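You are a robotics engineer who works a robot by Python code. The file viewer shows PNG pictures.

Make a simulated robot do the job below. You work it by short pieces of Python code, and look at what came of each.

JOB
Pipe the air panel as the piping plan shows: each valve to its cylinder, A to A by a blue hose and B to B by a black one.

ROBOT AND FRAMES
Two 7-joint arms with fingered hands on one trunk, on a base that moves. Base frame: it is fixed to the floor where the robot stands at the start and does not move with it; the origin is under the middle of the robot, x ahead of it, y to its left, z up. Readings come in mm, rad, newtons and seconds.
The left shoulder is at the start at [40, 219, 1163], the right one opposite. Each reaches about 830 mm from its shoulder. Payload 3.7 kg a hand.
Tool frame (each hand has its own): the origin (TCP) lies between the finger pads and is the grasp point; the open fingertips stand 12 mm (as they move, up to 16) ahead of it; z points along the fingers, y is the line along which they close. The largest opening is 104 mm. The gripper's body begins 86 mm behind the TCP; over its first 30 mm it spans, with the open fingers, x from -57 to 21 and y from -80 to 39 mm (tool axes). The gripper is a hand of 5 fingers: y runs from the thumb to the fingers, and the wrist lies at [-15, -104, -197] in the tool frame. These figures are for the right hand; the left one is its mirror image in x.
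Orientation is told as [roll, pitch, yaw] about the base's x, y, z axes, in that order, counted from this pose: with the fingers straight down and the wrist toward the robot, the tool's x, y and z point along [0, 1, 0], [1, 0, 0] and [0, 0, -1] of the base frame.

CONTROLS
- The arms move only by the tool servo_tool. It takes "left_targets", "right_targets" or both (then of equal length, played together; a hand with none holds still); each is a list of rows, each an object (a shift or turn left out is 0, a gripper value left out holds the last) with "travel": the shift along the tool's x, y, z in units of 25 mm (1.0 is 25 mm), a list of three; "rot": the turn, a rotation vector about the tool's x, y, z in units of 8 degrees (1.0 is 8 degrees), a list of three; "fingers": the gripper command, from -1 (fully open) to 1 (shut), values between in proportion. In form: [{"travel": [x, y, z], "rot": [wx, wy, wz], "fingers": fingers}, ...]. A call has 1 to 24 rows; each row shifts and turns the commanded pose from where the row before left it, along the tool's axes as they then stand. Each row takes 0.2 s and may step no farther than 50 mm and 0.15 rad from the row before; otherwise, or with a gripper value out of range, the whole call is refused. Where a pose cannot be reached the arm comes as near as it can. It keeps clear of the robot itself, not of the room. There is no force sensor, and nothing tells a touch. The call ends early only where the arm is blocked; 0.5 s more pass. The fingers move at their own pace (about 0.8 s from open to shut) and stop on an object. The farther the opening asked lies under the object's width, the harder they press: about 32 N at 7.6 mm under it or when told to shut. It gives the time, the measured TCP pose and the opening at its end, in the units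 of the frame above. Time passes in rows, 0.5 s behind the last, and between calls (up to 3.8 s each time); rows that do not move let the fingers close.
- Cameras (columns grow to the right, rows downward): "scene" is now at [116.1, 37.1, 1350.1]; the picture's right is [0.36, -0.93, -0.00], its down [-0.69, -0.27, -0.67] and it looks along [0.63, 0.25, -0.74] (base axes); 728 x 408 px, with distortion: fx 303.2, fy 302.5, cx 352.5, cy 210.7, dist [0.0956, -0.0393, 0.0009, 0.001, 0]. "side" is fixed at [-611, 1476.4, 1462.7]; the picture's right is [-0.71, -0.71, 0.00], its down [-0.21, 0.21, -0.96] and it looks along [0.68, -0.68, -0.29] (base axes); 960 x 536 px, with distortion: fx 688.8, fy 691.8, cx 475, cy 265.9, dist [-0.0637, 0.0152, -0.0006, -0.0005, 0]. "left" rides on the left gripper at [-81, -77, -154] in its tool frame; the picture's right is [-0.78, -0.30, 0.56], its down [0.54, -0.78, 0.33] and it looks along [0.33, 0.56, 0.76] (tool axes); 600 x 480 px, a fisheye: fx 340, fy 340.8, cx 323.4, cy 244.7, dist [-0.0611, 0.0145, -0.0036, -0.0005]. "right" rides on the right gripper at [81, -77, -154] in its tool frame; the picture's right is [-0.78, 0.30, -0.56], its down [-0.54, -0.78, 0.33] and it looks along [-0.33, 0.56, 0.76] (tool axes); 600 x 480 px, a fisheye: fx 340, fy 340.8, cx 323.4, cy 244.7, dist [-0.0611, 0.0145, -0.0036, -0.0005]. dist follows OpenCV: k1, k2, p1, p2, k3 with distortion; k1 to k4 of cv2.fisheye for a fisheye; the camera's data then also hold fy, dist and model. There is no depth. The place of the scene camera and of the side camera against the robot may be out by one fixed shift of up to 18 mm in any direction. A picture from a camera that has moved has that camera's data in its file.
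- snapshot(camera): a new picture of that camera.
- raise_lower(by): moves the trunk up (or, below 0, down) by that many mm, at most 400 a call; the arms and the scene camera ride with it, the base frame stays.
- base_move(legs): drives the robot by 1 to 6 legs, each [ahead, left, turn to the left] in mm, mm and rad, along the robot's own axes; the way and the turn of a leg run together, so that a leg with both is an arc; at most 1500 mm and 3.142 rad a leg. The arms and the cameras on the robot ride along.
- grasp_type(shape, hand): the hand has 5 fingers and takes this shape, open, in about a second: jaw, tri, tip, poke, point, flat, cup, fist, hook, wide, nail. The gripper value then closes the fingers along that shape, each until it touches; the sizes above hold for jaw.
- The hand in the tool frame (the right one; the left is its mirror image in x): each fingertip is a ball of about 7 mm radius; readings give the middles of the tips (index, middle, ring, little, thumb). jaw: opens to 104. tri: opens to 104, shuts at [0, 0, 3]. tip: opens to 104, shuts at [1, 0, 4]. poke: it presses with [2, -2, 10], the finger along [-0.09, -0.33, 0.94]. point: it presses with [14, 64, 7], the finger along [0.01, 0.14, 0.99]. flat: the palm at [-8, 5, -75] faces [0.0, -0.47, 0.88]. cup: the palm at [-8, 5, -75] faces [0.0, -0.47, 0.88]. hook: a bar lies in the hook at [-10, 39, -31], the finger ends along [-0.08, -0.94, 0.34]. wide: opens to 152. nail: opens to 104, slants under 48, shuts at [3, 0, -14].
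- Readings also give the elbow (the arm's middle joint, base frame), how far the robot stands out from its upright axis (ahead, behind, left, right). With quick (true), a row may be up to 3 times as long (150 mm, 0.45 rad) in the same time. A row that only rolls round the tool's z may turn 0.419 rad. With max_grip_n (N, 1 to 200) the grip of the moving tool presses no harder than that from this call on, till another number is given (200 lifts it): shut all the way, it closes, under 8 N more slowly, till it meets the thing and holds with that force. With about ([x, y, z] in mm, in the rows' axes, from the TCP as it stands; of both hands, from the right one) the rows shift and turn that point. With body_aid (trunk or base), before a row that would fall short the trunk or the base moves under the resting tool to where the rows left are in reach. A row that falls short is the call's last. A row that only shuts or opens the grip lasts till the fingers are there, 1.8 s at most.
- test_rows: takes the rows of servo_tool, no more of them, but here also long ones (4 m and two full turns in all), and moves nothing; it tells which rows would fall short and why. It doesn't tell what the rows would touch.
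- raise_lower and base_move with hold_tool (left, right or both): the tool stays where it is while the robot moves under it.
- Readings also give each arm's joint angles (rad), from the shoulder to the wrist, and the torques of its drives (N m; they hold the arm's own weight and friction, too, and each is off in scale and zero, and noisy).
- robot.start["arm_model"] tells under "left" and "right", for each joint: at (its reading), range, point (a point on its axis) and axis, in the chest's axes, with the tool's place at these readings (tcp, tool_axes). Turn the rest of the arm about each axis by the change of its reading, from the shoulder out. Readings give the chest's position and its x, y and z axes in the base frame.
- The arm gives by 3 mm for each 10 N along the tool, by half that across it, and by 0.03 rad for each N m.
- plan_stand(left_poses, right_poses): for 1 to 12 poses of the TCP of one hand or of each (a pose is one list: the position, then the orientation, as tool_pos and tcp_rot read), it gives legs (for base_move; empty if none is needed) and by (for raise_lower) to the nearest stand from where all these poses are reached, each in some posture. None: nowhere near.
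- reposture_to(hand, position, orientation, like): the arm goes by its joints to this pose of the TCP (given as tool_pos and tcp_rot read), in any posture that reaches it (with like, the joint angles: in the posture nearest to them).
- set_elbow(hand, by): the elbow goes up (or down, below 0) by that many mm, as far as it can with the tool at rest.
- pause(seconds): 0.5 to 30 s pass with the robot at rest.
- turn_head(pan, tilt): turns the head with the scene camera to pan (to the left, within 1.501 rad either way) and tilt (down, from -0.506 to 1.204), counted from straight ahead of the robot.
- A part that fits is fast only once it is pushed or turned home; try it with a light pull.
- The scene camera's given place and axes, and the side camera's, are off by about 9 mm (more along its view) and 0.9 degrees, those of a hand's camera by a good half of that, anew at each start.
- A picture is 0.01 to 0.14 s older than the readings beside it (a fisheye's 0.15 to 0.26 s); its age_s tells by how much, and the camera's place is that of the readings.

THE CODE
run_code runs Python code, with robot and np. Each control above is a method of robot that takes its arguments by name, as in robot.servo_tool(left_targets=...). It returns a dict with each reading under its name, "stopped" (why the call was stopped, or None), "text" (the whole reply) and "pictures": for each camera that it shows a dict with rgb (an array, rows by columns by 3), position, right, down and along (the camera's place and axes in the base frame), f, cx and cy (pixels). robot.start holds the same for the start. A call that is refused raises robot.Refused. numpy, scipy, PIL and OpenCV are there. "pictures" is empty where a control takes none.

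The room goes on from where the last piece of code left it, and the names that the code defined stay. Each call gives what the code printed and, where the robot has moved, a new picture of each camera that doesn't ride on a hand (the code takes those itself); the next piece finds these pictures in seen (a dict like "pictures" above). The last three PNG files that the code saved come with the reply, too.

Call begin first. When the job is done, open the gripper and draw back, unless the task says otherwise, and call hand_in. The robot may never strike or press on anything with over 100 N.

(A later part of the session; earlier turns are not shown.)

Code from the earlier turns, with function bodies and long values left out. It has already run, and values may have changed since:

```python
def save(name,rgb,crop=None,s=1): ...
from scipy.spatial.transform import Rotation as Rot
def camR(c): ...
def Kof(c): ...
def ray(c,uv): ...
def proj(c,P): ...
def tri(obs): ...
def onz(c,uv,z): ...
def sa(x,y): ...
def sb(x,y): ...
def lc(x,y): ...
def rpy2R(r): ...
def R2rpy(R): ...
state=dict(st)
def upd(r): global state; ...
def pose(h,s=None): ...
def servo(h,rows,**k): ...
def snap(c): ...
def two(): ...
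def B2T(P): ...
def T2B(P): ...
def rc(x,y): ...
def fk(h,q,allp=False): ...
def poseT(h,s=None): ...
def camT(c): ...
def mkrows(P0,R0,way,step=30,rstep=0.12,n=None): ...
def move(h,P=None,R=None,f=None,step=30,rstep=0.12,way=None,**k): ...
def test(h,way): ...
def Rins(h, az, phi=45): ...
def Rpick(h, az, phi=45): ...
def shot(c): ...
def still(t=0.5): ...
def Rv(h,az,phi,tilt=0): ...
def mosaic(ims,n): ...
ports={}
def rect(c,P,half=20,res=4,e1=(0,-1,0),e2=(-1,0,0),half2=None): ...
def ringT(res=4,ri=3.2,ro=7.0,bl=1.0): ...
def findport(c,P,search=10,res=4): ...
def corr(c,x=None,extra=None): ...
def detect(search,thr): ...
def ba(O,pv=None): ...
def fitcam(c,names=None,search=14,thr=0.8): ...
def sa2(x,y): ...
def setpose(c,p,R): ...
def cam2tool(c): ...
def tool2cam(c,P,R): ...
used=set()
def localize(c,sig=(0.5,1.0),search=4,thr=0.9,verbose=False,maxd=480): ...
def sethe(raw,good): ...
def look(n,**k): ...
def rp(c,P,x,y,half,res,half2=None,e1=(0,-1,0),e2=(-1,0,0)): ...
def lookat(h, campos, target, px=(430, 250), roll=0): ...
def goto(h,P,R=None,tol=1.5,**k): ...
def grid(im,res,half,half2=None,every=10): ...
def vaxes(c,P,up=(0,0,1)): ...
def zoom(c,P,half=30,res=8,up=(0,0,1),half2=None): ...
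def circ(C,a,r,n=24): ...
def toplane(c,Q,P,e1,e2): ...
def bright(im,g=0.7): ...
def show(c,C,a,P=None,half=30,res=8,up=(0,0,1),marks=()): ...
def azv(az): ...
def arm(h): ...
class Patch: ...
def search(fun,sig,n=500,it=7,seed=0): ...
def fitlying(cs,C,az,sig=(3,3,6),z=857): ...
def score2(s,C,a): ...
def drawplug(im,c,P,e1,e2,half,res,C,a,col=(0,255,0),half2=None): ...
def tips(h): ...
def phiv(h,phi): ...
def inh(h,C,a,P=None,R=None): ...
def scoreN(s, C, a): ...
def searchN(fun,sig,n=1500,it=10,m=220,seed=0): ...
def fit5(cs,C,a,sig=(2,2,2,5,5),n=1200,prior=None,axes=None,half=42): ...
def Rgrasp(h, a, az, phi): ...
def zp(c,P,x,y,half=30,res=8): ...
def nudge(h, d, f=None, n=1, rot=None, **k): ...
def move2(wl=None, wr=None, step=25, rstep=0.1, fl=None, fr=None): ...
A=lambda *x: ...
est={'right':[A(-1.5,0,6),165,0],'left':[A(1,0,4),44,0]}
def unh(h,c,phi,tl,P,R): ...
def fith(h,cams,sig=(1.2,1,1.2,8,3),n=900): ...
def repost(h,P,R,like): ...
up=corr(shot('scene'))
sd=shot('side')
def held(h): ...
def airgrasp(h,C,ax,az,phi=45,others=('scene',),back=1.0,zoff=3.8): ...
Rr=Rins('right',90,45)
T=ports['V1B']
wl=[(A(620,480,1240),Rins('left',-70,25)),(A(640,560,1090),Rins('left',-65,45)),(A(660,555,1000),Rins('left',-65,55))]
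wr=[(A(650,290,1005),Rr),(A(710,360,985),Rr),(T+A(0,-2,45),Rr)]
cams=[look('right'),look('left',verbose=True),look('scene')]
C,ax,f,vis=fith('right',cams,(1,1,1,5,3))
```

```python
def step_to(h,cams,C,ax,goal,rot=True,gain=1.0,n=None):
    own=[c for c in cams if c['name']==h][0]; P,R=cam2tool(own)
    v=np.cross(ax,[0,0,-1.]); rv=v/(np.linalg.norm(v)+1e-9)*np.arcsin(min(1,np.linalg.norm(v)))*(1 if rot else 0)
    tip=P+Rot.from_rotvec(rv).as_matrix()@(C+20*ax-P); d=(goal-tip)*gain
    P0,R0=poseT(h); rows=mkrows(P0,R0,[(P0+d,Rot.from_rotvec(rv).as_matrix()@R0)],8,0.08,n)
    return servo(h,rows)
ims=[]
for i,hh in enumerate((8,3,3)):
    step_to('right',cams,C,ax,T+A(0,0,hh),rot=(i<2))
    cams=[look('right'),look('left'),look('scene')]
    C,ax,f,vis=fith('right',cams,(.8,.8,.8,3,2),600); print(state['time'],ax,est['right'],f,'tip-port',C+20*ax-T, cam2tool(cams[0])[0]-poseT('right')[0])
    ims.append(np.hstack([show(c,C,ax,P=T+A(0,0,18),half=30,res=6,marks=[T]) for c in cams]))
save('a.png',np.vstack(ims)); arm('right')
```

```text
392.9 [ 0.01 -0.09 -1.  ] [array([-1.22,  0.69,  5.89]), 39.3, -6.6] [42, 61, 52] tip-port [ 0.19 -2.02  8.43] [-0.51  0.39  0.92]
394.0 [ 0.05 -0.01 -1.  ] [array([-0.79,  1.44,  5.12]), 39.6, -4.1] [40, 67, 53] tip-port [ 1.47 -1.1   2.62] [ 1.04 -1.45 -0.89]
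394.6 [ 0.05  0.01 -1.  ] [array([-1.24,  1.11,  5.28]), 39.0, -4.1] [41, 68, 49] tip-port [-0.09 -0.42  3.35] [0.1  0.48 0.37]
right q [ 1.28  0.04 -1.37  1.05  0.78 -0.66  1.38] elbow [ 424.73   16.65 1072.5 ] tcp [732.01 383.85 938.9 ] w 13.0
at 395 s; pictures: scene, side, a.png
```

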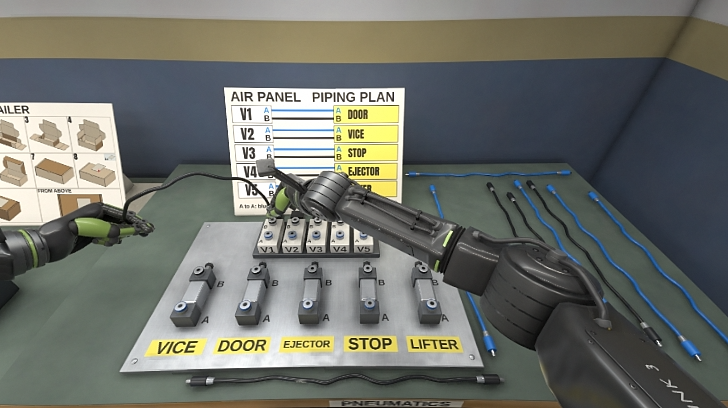

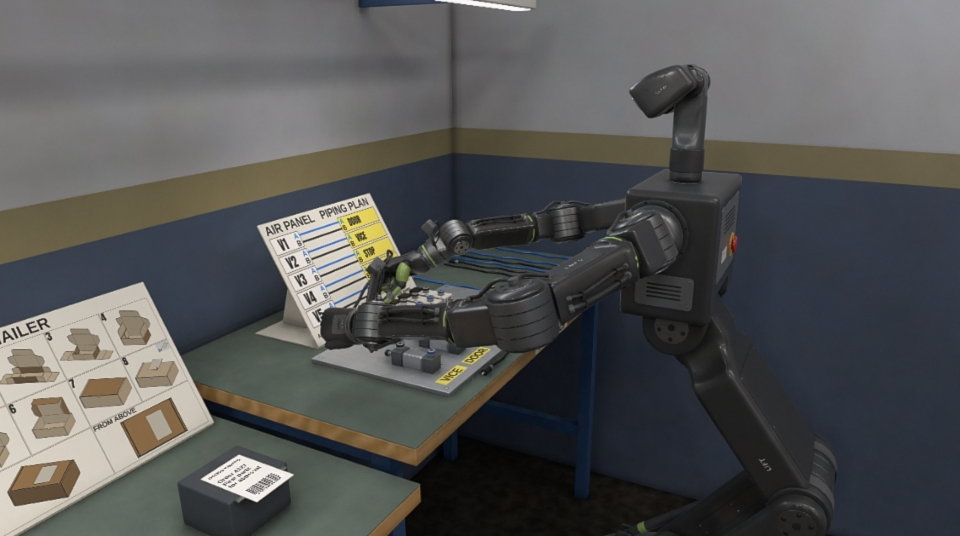

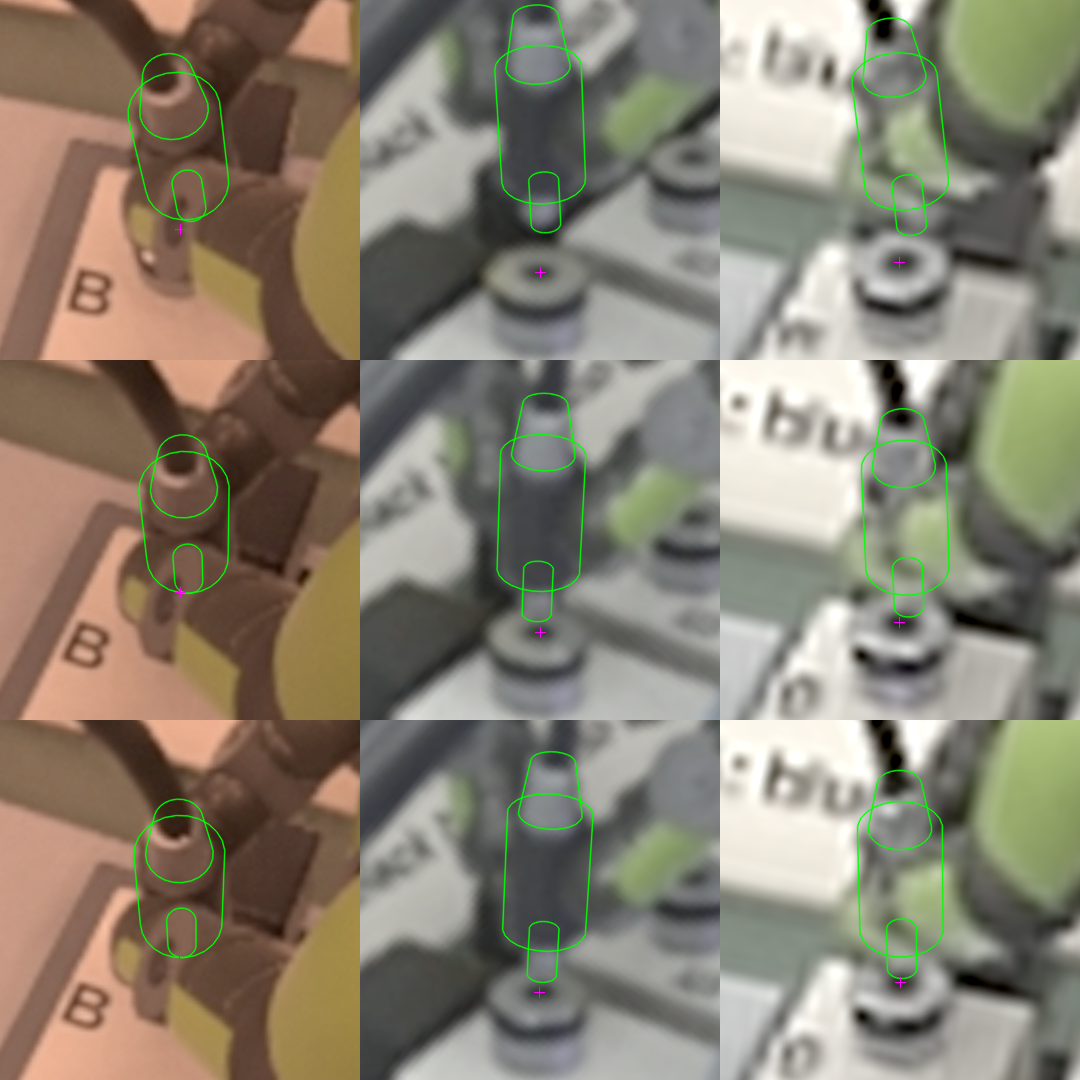

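```python
def force(h,tau0):
    q=state[h+'_joint angles']; P,R,pts,axs=fk(h,q,True); J=np.cross(axs,P-pts)/1000
    dt=np.array(state[h+'_joint torques'])-tau0; F=np.linalg.lstsq(J,dt,rcond=None)[0]
    return B2T(np.array(state['chest axes']).T@F)
cams=[look('right'),look('left'),look('scene')]
C,ax,f,vis=fith('right',cams,(.6,.6,.6,2,2),500); print(C+20*ax-T)
tau0=np.array(state['right_joint torques']); ims=[]
for i in range(4):
    e=T-(C+20*ax); nudge('right',A(e[0]*.6*(i<1),e[1]*.6*(i<1),-3.5))
    cams=[look('right'),look('left'),look('scene')]
    C,ax,f,vis=fith('right',cams,(.6,.6,.6,3,2),500); print(state['time'],ax,est['right'],f,'tip-port',C+20*ax-T,'tcp',cam2tool(cams[0])[0]-T,'F',force('right',tau0))
    ims.append(np.vstack([show(c,C,ax,P=T+A(0,0,12),half=26,res=6,marks=[T]) for c in cams[1:]]))
save('a.png',np.hstack(ims))
```

```text
[-0.03 -0.31  3.37]
395.9 [ 0.04  0.06 -1.  ] [array([-1.22,  1.26,  5.6 ]), 35.5, -4.5] [40, 64, 52] tip-port [-0.47  1.9  -0.13] tcp [-3.16 -1.98 24.73] F [-3.97 -5.85  0.86]
396.5 [ 0.04  0.06 -1.  ] [array([-1.16,  1.13,  5.12]), 36.1, -4.4] [46, 64, 49] tip-port [-0.11  0.67 -1.33] tcp [-2.67 -2.84 23.14] F [-2.89 -5.07 -1.76]
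397.2 [ 0.09  0.06 -0.99] [array([-0.79,  1.64,  4.67]), 36.1, -2.1] [43, 61, 51] tip-port [ 0.87  0.52 -2.65] tcp [-3.02 -3.06 21.09] F [ 1.01 -1.83 -6.69]
397.6 [ 0.01 -0.04 -1.  ] [array([-1.23,  0.09,  3.64]), 42.0, -6.5] [48, 53, 63] tip-port [-2.22 -2.87 -2.93] tcp [-3.01 -3.38 20.59] F [ 1.22 -1.81 -8.76]
at 398 s; pictures: scene, side, a.png
```

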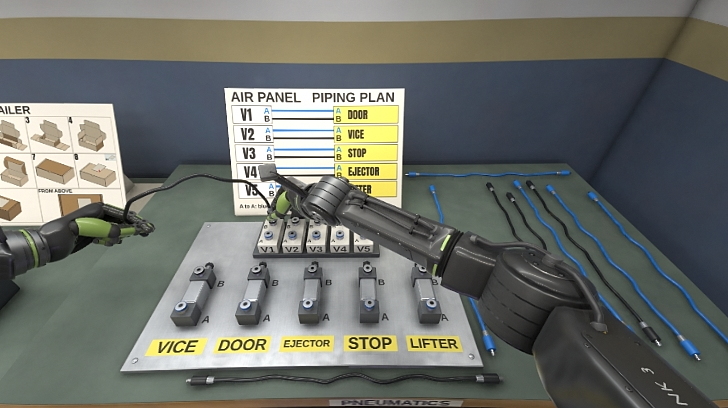

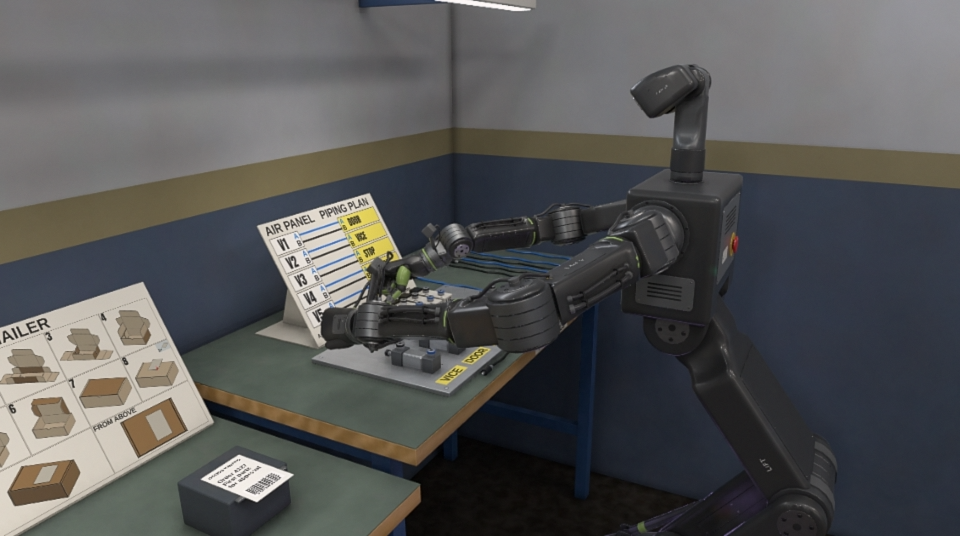

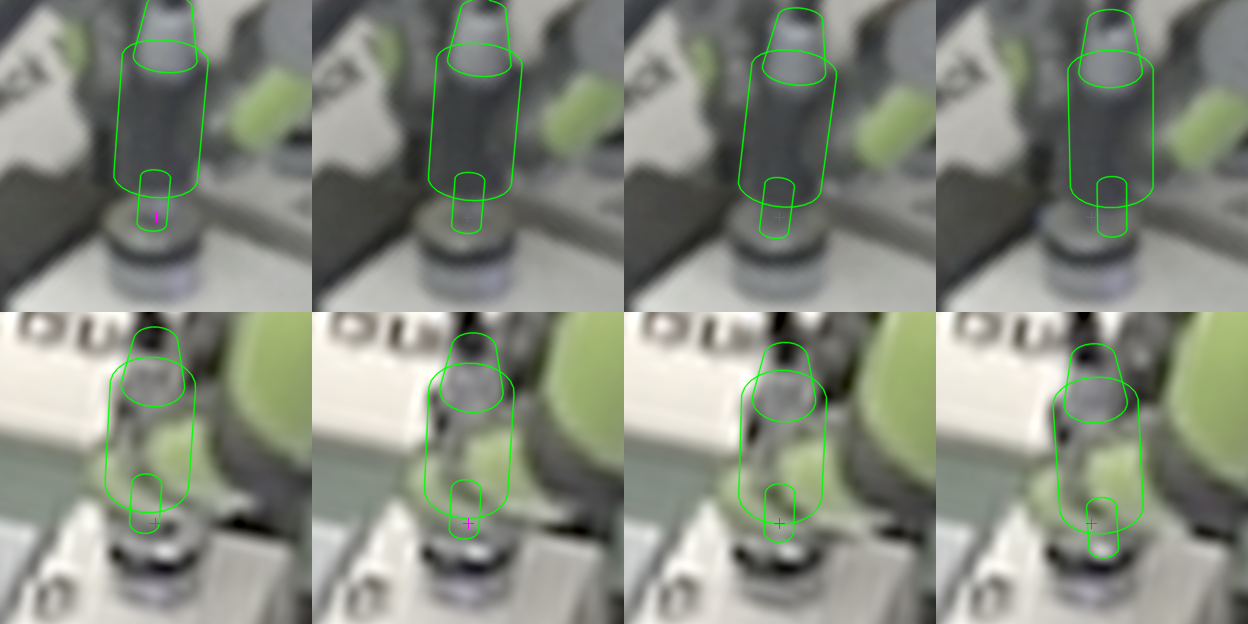

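```python
ims=[]
for i in range(2):
    nudge('right',A(0.3,0,-4.5))
    cams=[look('right'),look('left'),look('scene')]
    print(state['time'],'tcp',cam2tool(cams[0])[0]-T,'F',force('right',tau0),tips('right')[0].ravel())
    ims.append(cams)
save('a.png',np.hstack([np.vstack([show(c,T+A(0,0,11),None,P=T+A(0,0,12),half=26,res=7) for c in cs_]) for cs_ in ims]))
```

```text
398.1 tcp [-2.71 -2.84 19.36] F [  2.74  -0.57 -13.77] [  2.1  11.3   2.1   1.6 -10.4   1.6]
398.6 tcp [-2.3  -2.71 15.68] F [  2.12  -0.73 -14.3 ] [  2.1  11.3   2.1   1.6 -10.4   1.6]
at 399 s; pictures: scene, side, a.png
```

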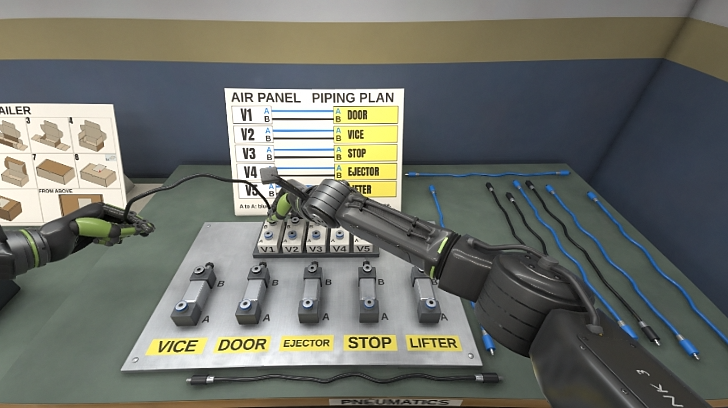

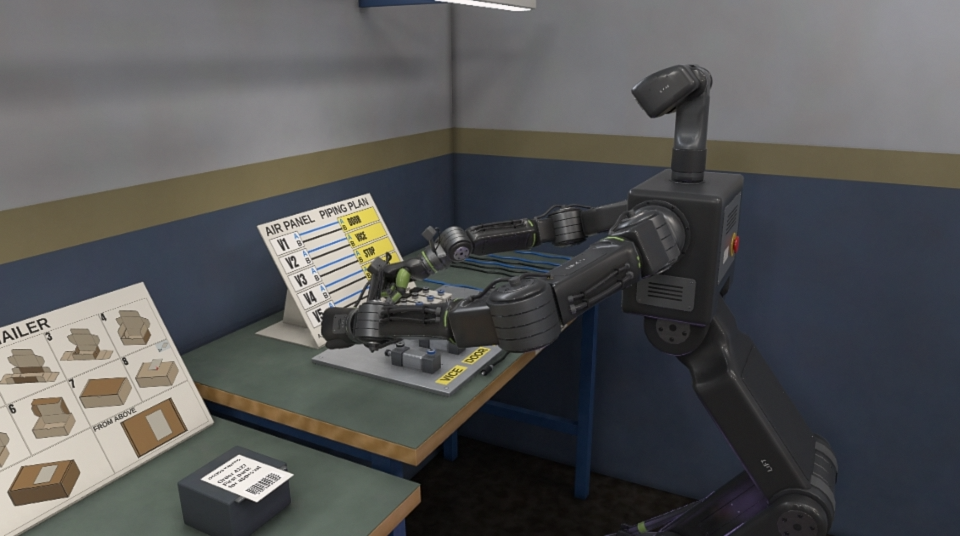

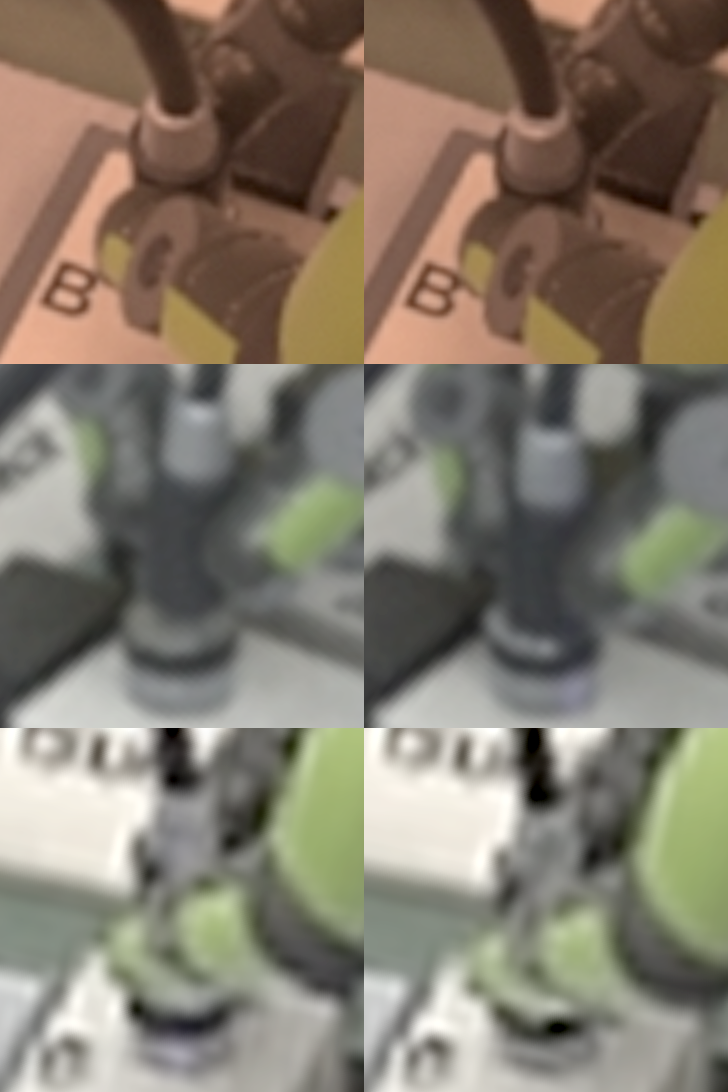

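```python
def depth(cs,T,c0=11.5):
    C,ax,f=fit5(cs,T+A(0,0,c0),[0,0,-1],(.4,.4,1.5,2,2),800); return C,ax,f
C,ax,f=depth(cams,T); print('before',C-T,ax,f)
print('now tcp',cam2tool(look('right'))[0]-T)
nudge('right',A(0,0,-4))
cams=[look('right'),look('left'),look('scene')]
print(state['time'],'tcp',cam2tool(cams[0])[0]-T,'F',force('right',tau0),tips('right')[0].ravel())
nudge('right',A(0,0,10)); print('F',force('right',tau0),poseT('right')[0]-T)
cams=[look('right'),look('left'),look('scene')]
C,ax,f=depth(cams,T); print('after',C-T,ax,f)
save('a.png',np.hstack([show(c,C,ax,P=T+A(0,0,12),half=26,res=7) for c in cams]))
```

```text
before [ 0.18 -0.24 12.36] [ 0.04 -0.02 -1.  ] [36, 57, 64]
now tcp [-1.6  -2.6  14.22]
399.5 tcp [-1.74 -2.88 13.72] F [  0.06   0.32 -17.74] [ 2.1 11.3  2.1  3.4 -9.5  0.7]
F [ 1.8  -1.71 -6.23] [-0.07 -3.41 13.85]
after [-0.4  -0.9  11.24] [-0.06 -0.06 -1.  ] [51, 54, 76]
at 400 s; pictures: scene, side, a.png
```

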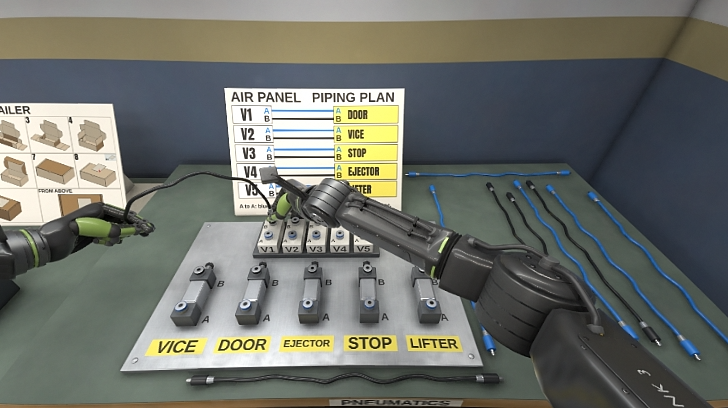

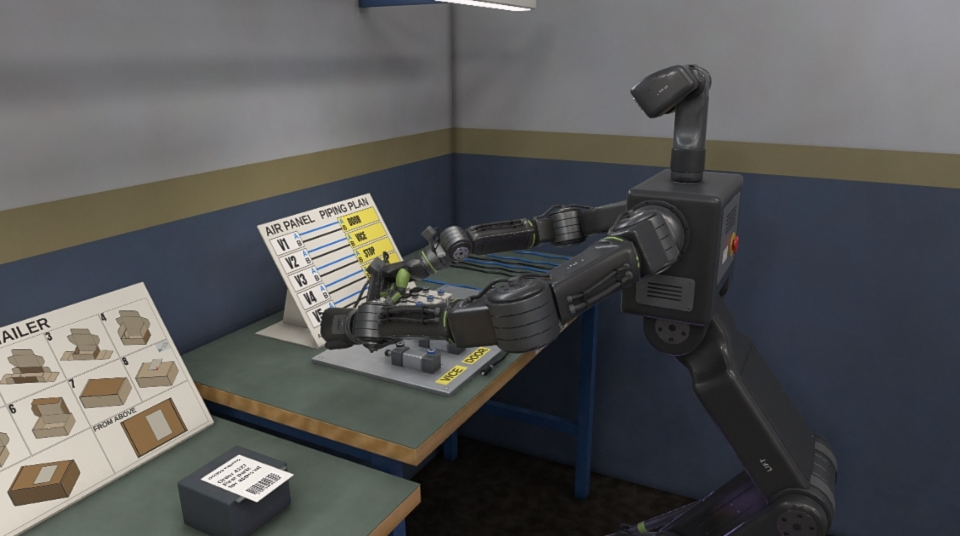

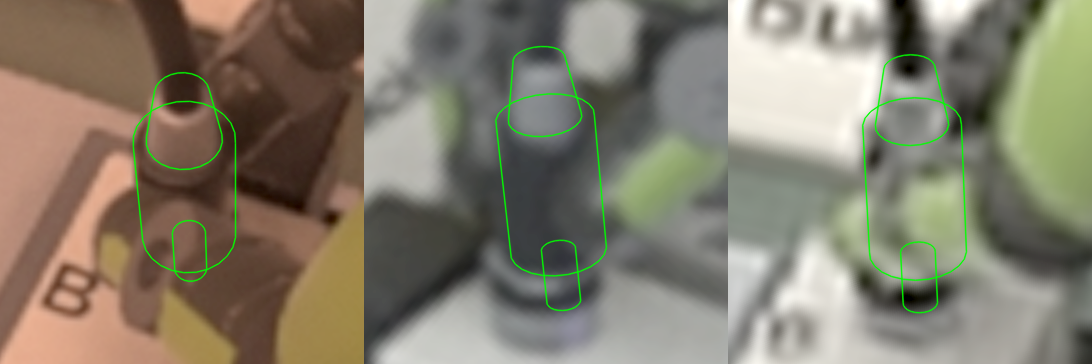

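```python
nudge('right',A(0,0,9)); print('F',force('right',tau0),cam2tool(look('right'))[0]-T)
nudge('right',A(0,0,-3)); servo('right',[{'fingers':0.5}]); 
P,R=poseT('right'); print(P-T); move('right',P+A(0,-45,30),step=12)
cams=[look('right'),look('left'),look('scene')]
C,ax,f=depth(cams,T); print('after',C-T,ax,f); used.add('V1B')
save('a.png',np.hstack([show(c,C,ax,P=T+A(0,0,12),half=26,res=7) for c in cams]))
P,R=poseT('left'); save('b.png',np.hstack([bright(zoom(c,P+R@A(0,0,-25),70,4)) for c in cams]))
```

```text
F [ 0.39 -4.57  5.9 ] [-1.15 -2.81 14.74]
[-0.89 -2.01 16.15]
after [ 0.81 -0.19 11.41] [-0.01 -0.   -1.  ] [67, 67, 85]
at 405 s; pictures: scene, side, a.png, b.png
```

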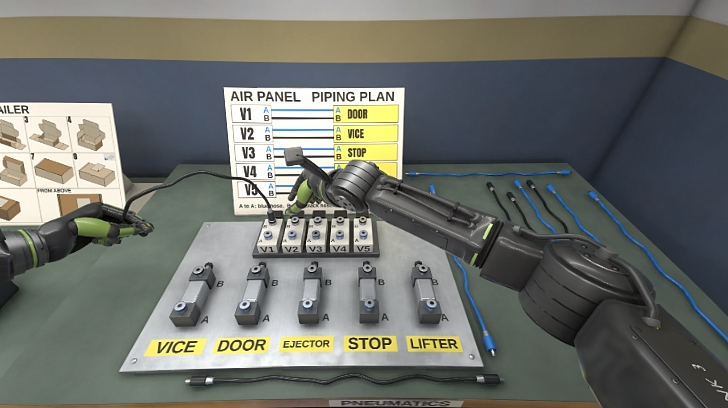

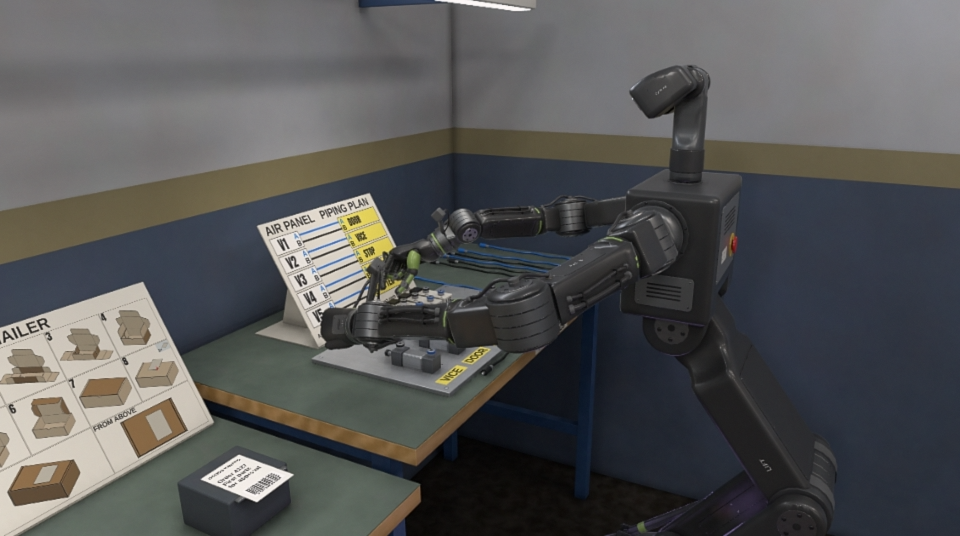

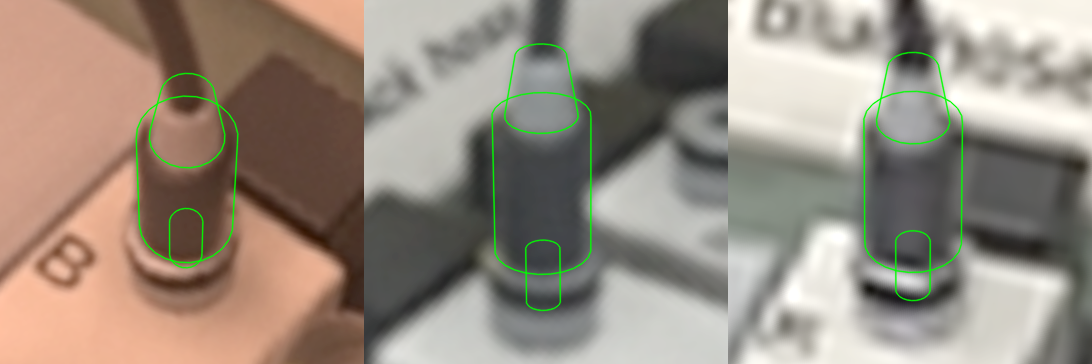

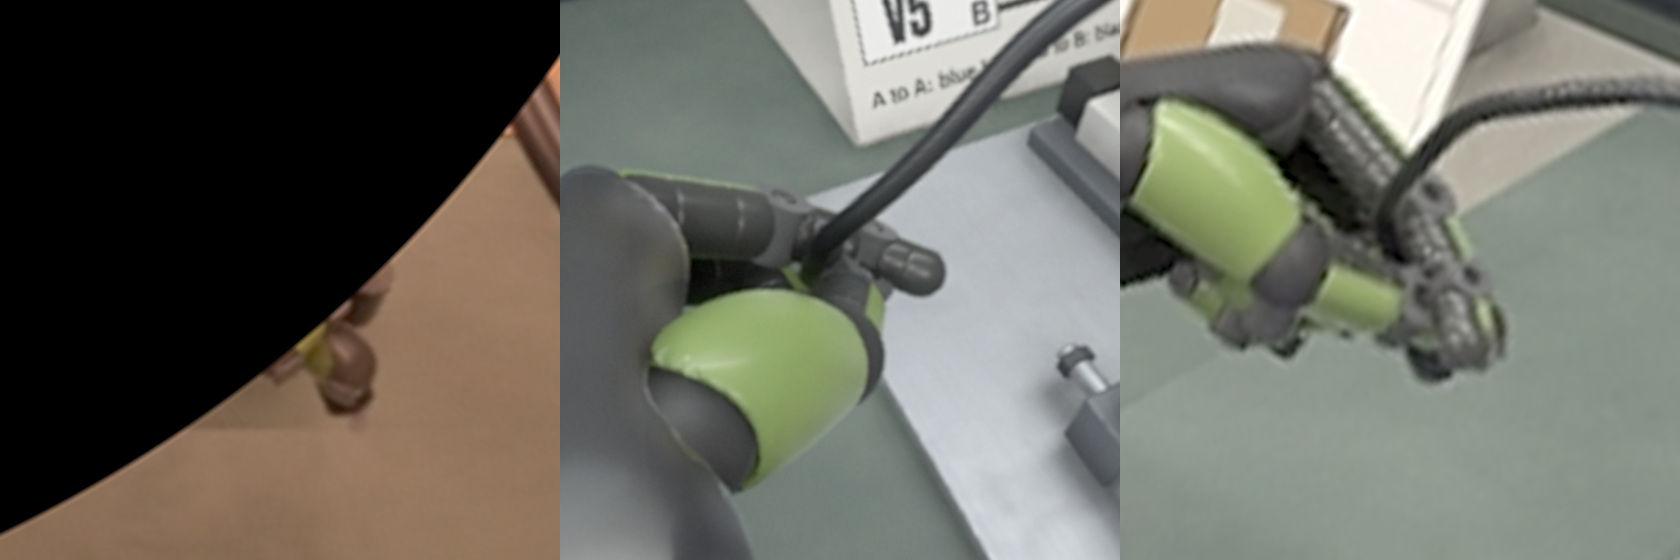

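```python
move('right',way=[(A(700,260,1000),Rins('right',90,45)),(A(560,230,1060),Rins('right',90,55))],f=0.42)
wl=[(A(600,520,1060),Rins('left',-80,55)),(A(540,400,1120),Rins('left',-90,55))]
move('left',way=wl,step=15); arm('left'); arm('right')
cams=[look('right'),look('left'),look('scene')]
P,R=poseT('left'); save('b.png',np.hstack([bright(zoom(c,P+R@A(0,0,-25),70,4)) for c in cams])); print(tips('left')[0])
```

```text
left q [ 1.55  1.36 -1.33  2.11  1.75 -0.67  1.09] elbow [ 214.29  757.34 1166.3 ] tcp [ 541.46  401.54 1119.8 ] w 1.0
right q [ 1.2   0.78 -1.13  2.11  0.94 -0.86  1.7 ] elbow [ 347.34 -203.97 1084.  ] tcp [ 560.49  229.14 1060.8 ] w 30.1
[[-5.4 -9.7 -5.1]
 [ 6.1 12.9 -4.4]]
at 412 s; pictures: scene, side, b.png
```

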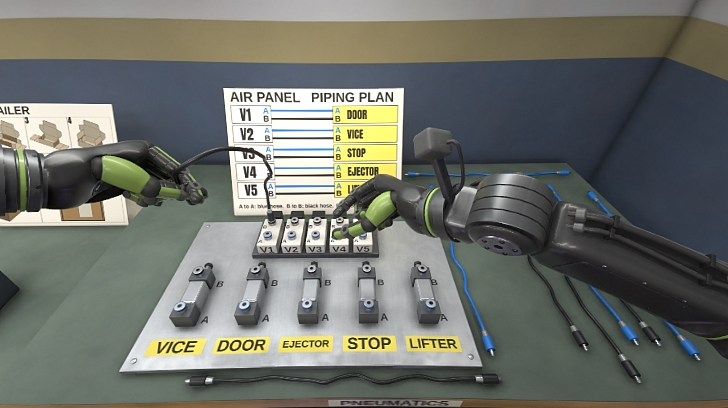

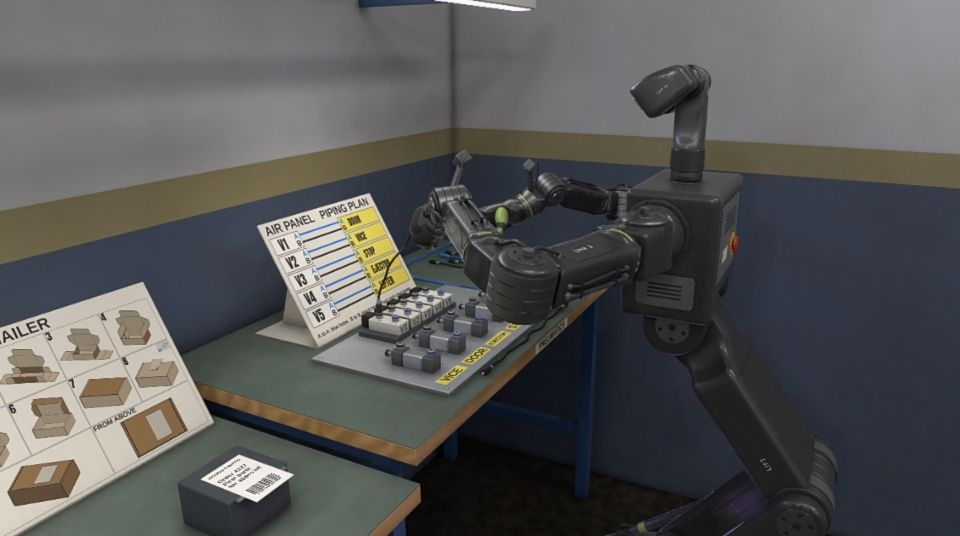

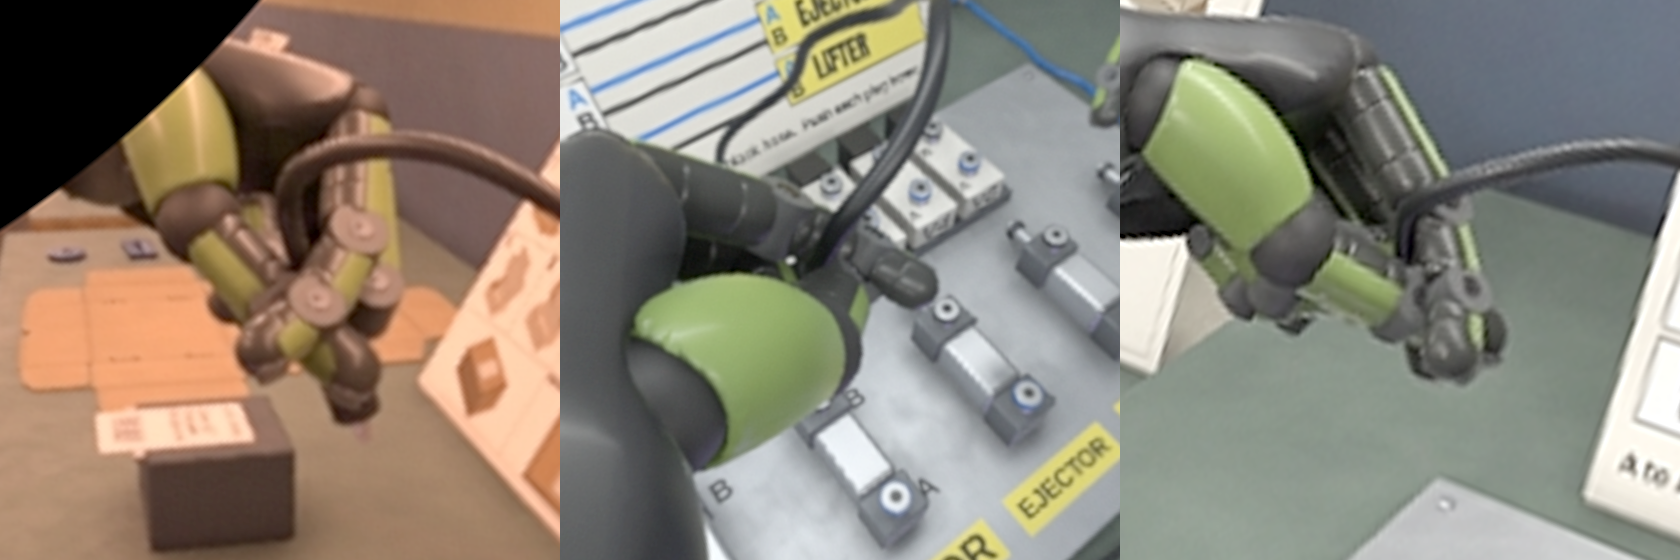

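```python
servo('left',[{'fingers':0.93},{},{}]); still(1); print(tips('left')[0].ravel(),state['left_grip_width'])
cams=[look('right'),look('left'),look('scene')]
P,R=poseT('left'); save('b.png',np.hstack([bright(zoom(c,P+A(0,20,-30),110,2.5)) for c in cams]))
```

```text
[ -0.5   8.9   4.7  -0.1 -10.    2.5] 4.2
at 414 s; pictures: scene, side, b.png
```

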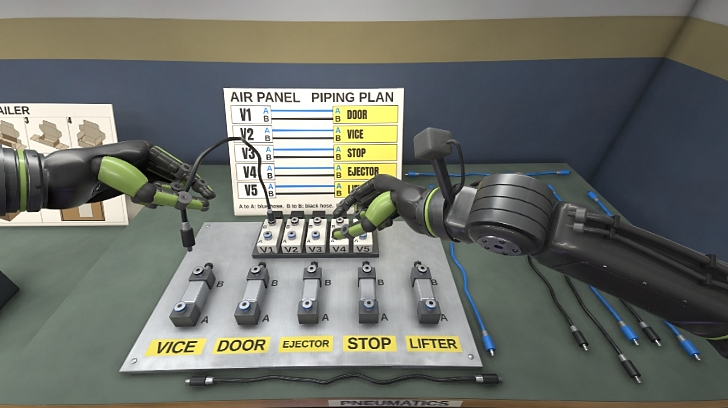

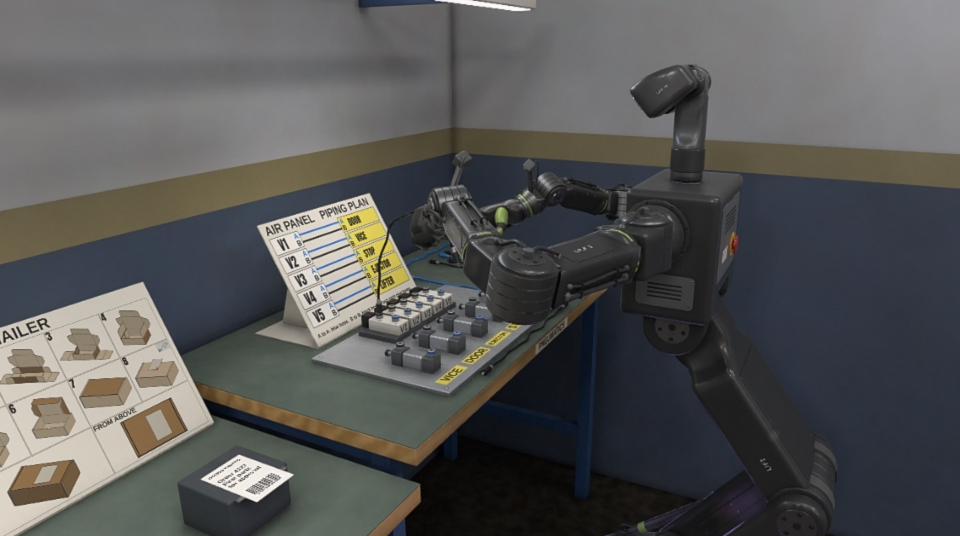

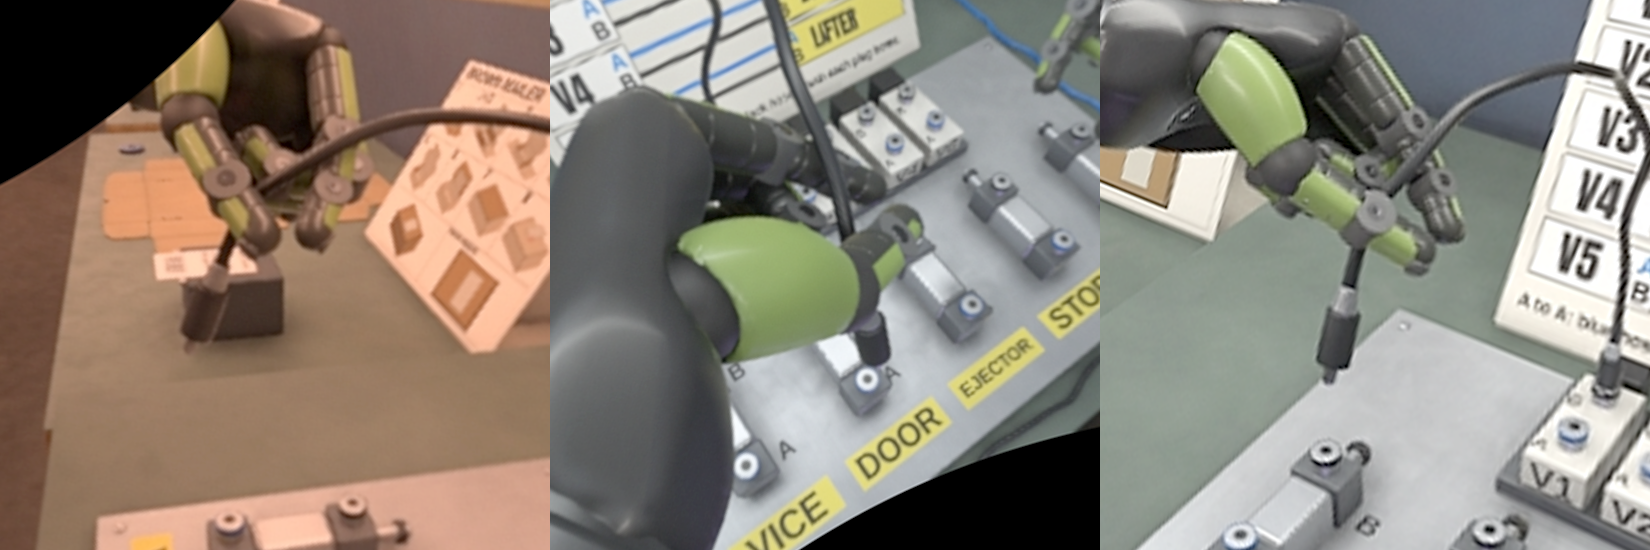

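```python
move('left',A(620,405,1110),Rins('left',-90,65),step=8); still(1); arm('left')
cams=[look('right'),look('left'),look('scene')]
P,R=poseT('left'); save('b.png',np.hstack([bright(zoom(c,P+A(0,20,-30),140,2)) for c in cams]))
```

```text
miss left [-0.51  3.47 -0.1 ] 0.1
left q [ 1.38  1.19 -1.28  1.8   2.04 -0.54  0.76] elbow [ 263.72  737.42 1148.2 ] tcp [ 620.38  401.46 1110.4 ] w 4.2
at 417 s; pictures: scene, side, b.png
```

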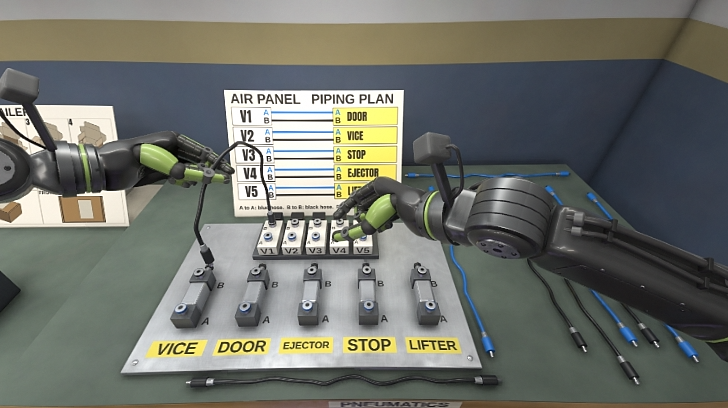

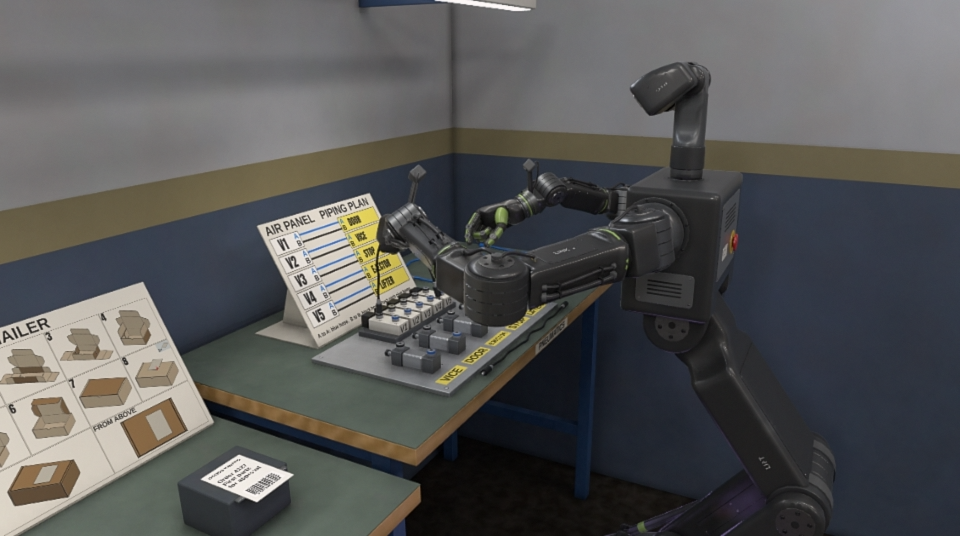

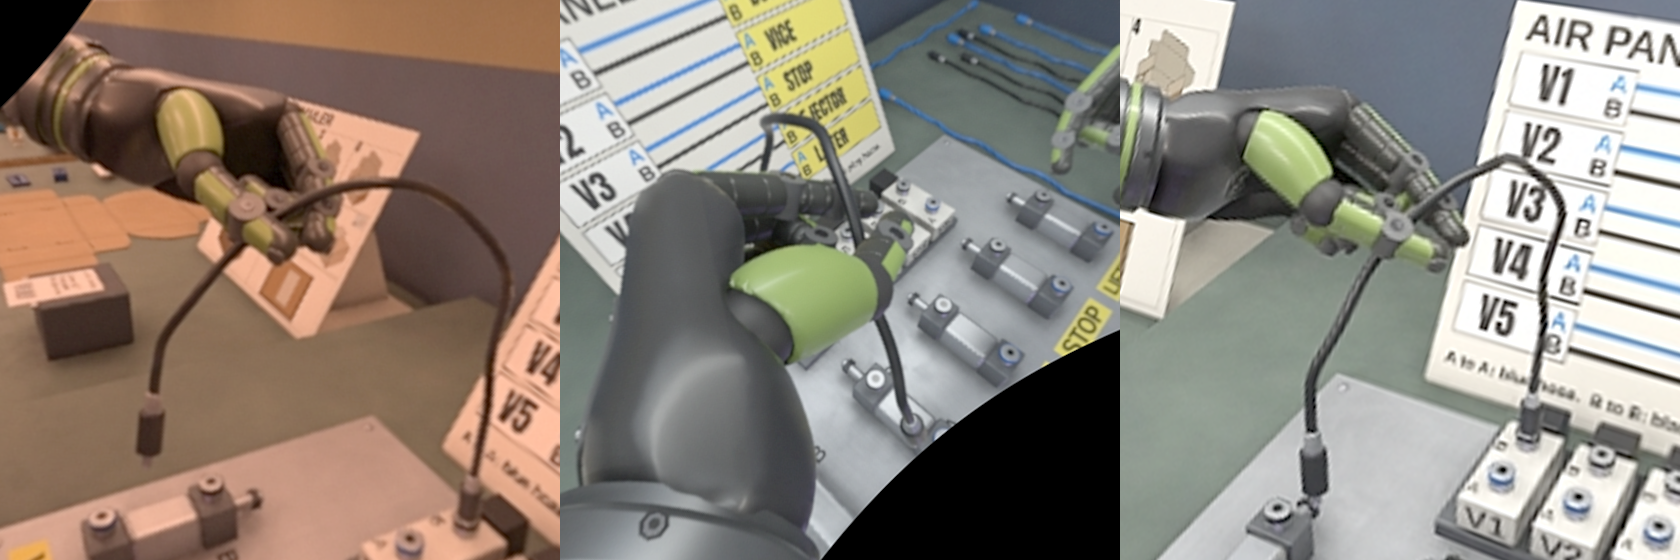

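```python
move('left',A(628,400,1092),Rins('left',-90,65),step=5); move('right',A(550,310,990),Rins('right',75,45)); still(3)
cams=[look('right'),look('left'),look('scene')]
Pz=A(560,430,980); save('b.png',np.hstack([bright(zoom(c,Pz,70,4)) for c in cams]))
```

```text
miss left [ 2.35 -1.94 -1.3 ] 0.2
at 423 s; pictures: scene, side, b.png
```

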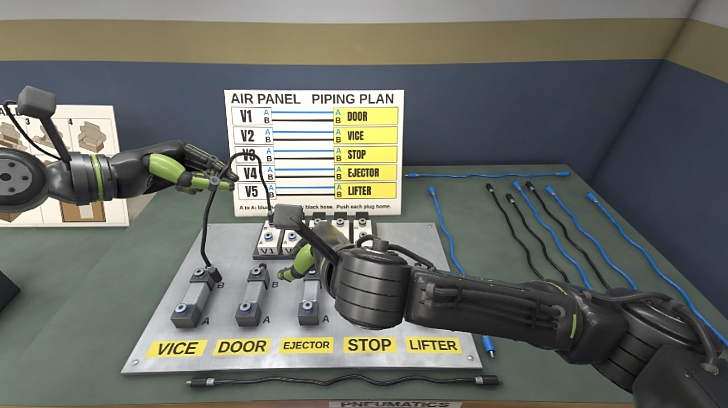

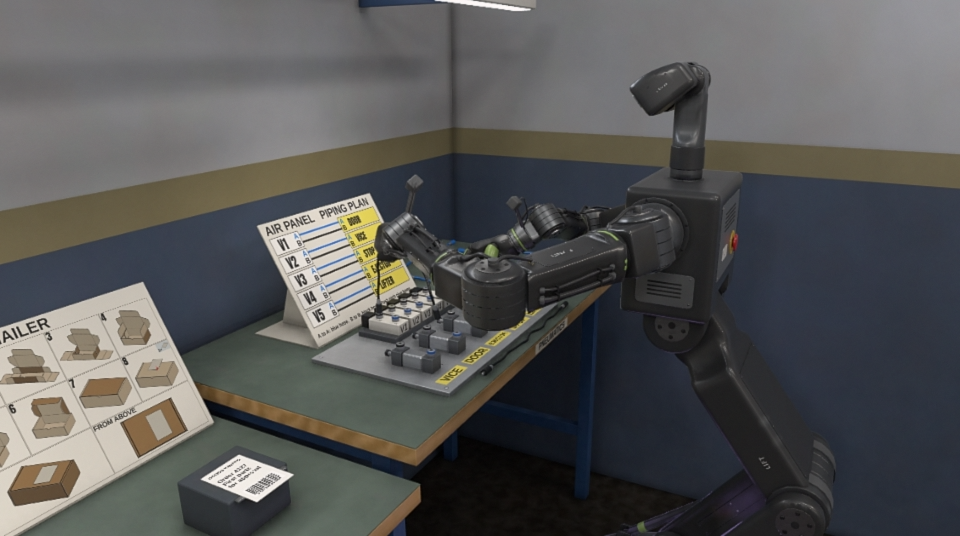

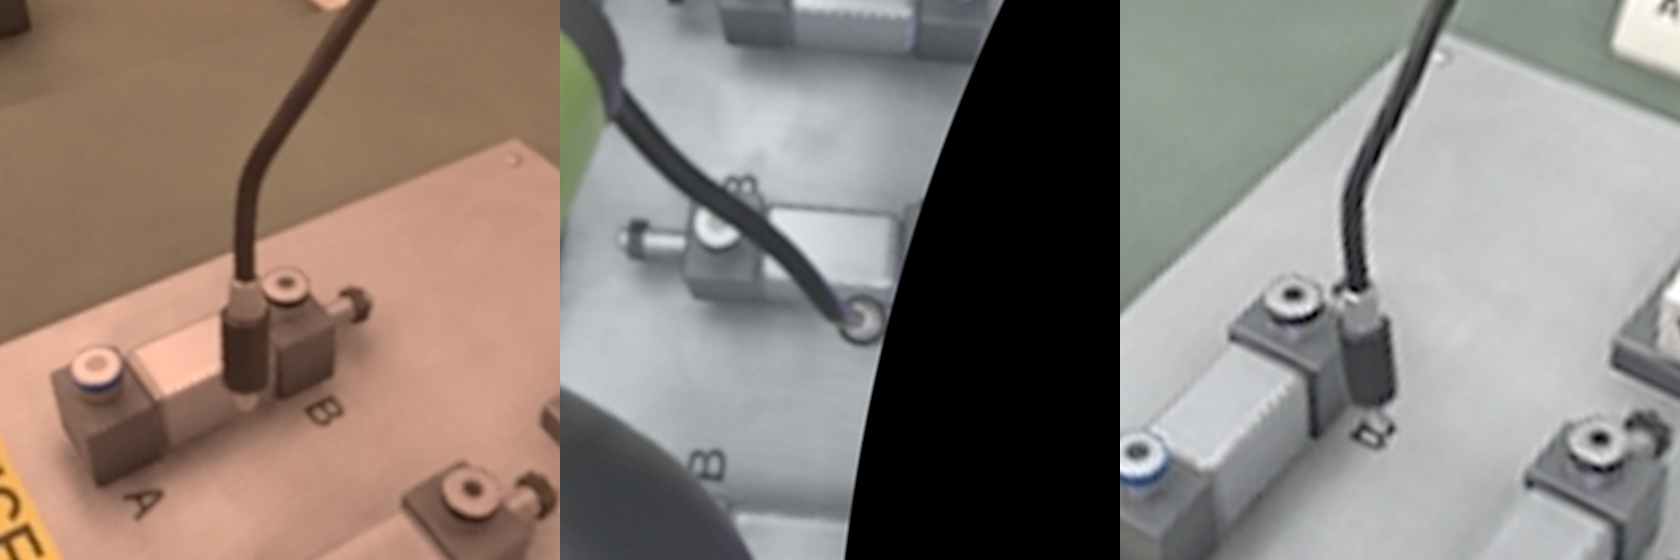

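```python
def pick3(cams,Pz,pts,half=70,res=4,a0=(0,0,-1),sig=(1.5,1.5,1.5,7,7),use=None):
    W=int(2*half*res); ob=[(cams[int(x//W)],zp(cams[int(x//W)],Pz,x%W,y,half,res)) for x,y in pts]
    C,e=tri(ob); C,ax,f=fit5(use or [o[0] for o in ob],C,a0,sig); print('plug',C,ax,f,e); return C,ax
C,ax=pick3(cams,Pz,[(245,350),(1367,362)])
C,ax=airgrasp('right',C,ax,85); arm('right')
```

```text
plug [552.88 434.96 955.57] [-0.15 -0.25 -0.96] [106, 105] [0.1, 0.1]
near [552.08 434.97 956.13] (array([16.45, -0.67, 23.51]), 42.5, -1.9) [88, 86]
in [552.64 435.25 955.06] (array([1.97, 0.54, 7.36]), 42.7, -1.7) [85, 46]
in [552.34 434.87 954.13] (array([-2.02,  0.78,  4.74]), 43.4, -0.9) [83, 63]
in [552.75 434.75 954.67] (array([-2.14,  0.12,  4.39]), 42.9, -1.1) [85, 59]
closed [ 2.2  0.3  3.4 -3.2 -6.4  2.2] 0.0
right q [ 1.37 -0.03 -1.46  1.56  0.77 -1.31  1.91] elbow [ 432.4    40.03 1110.1 ] tcp [552.89 431.4  957.9 ] w 0.0
at 431 s; pictures: scene, side, g.png
```

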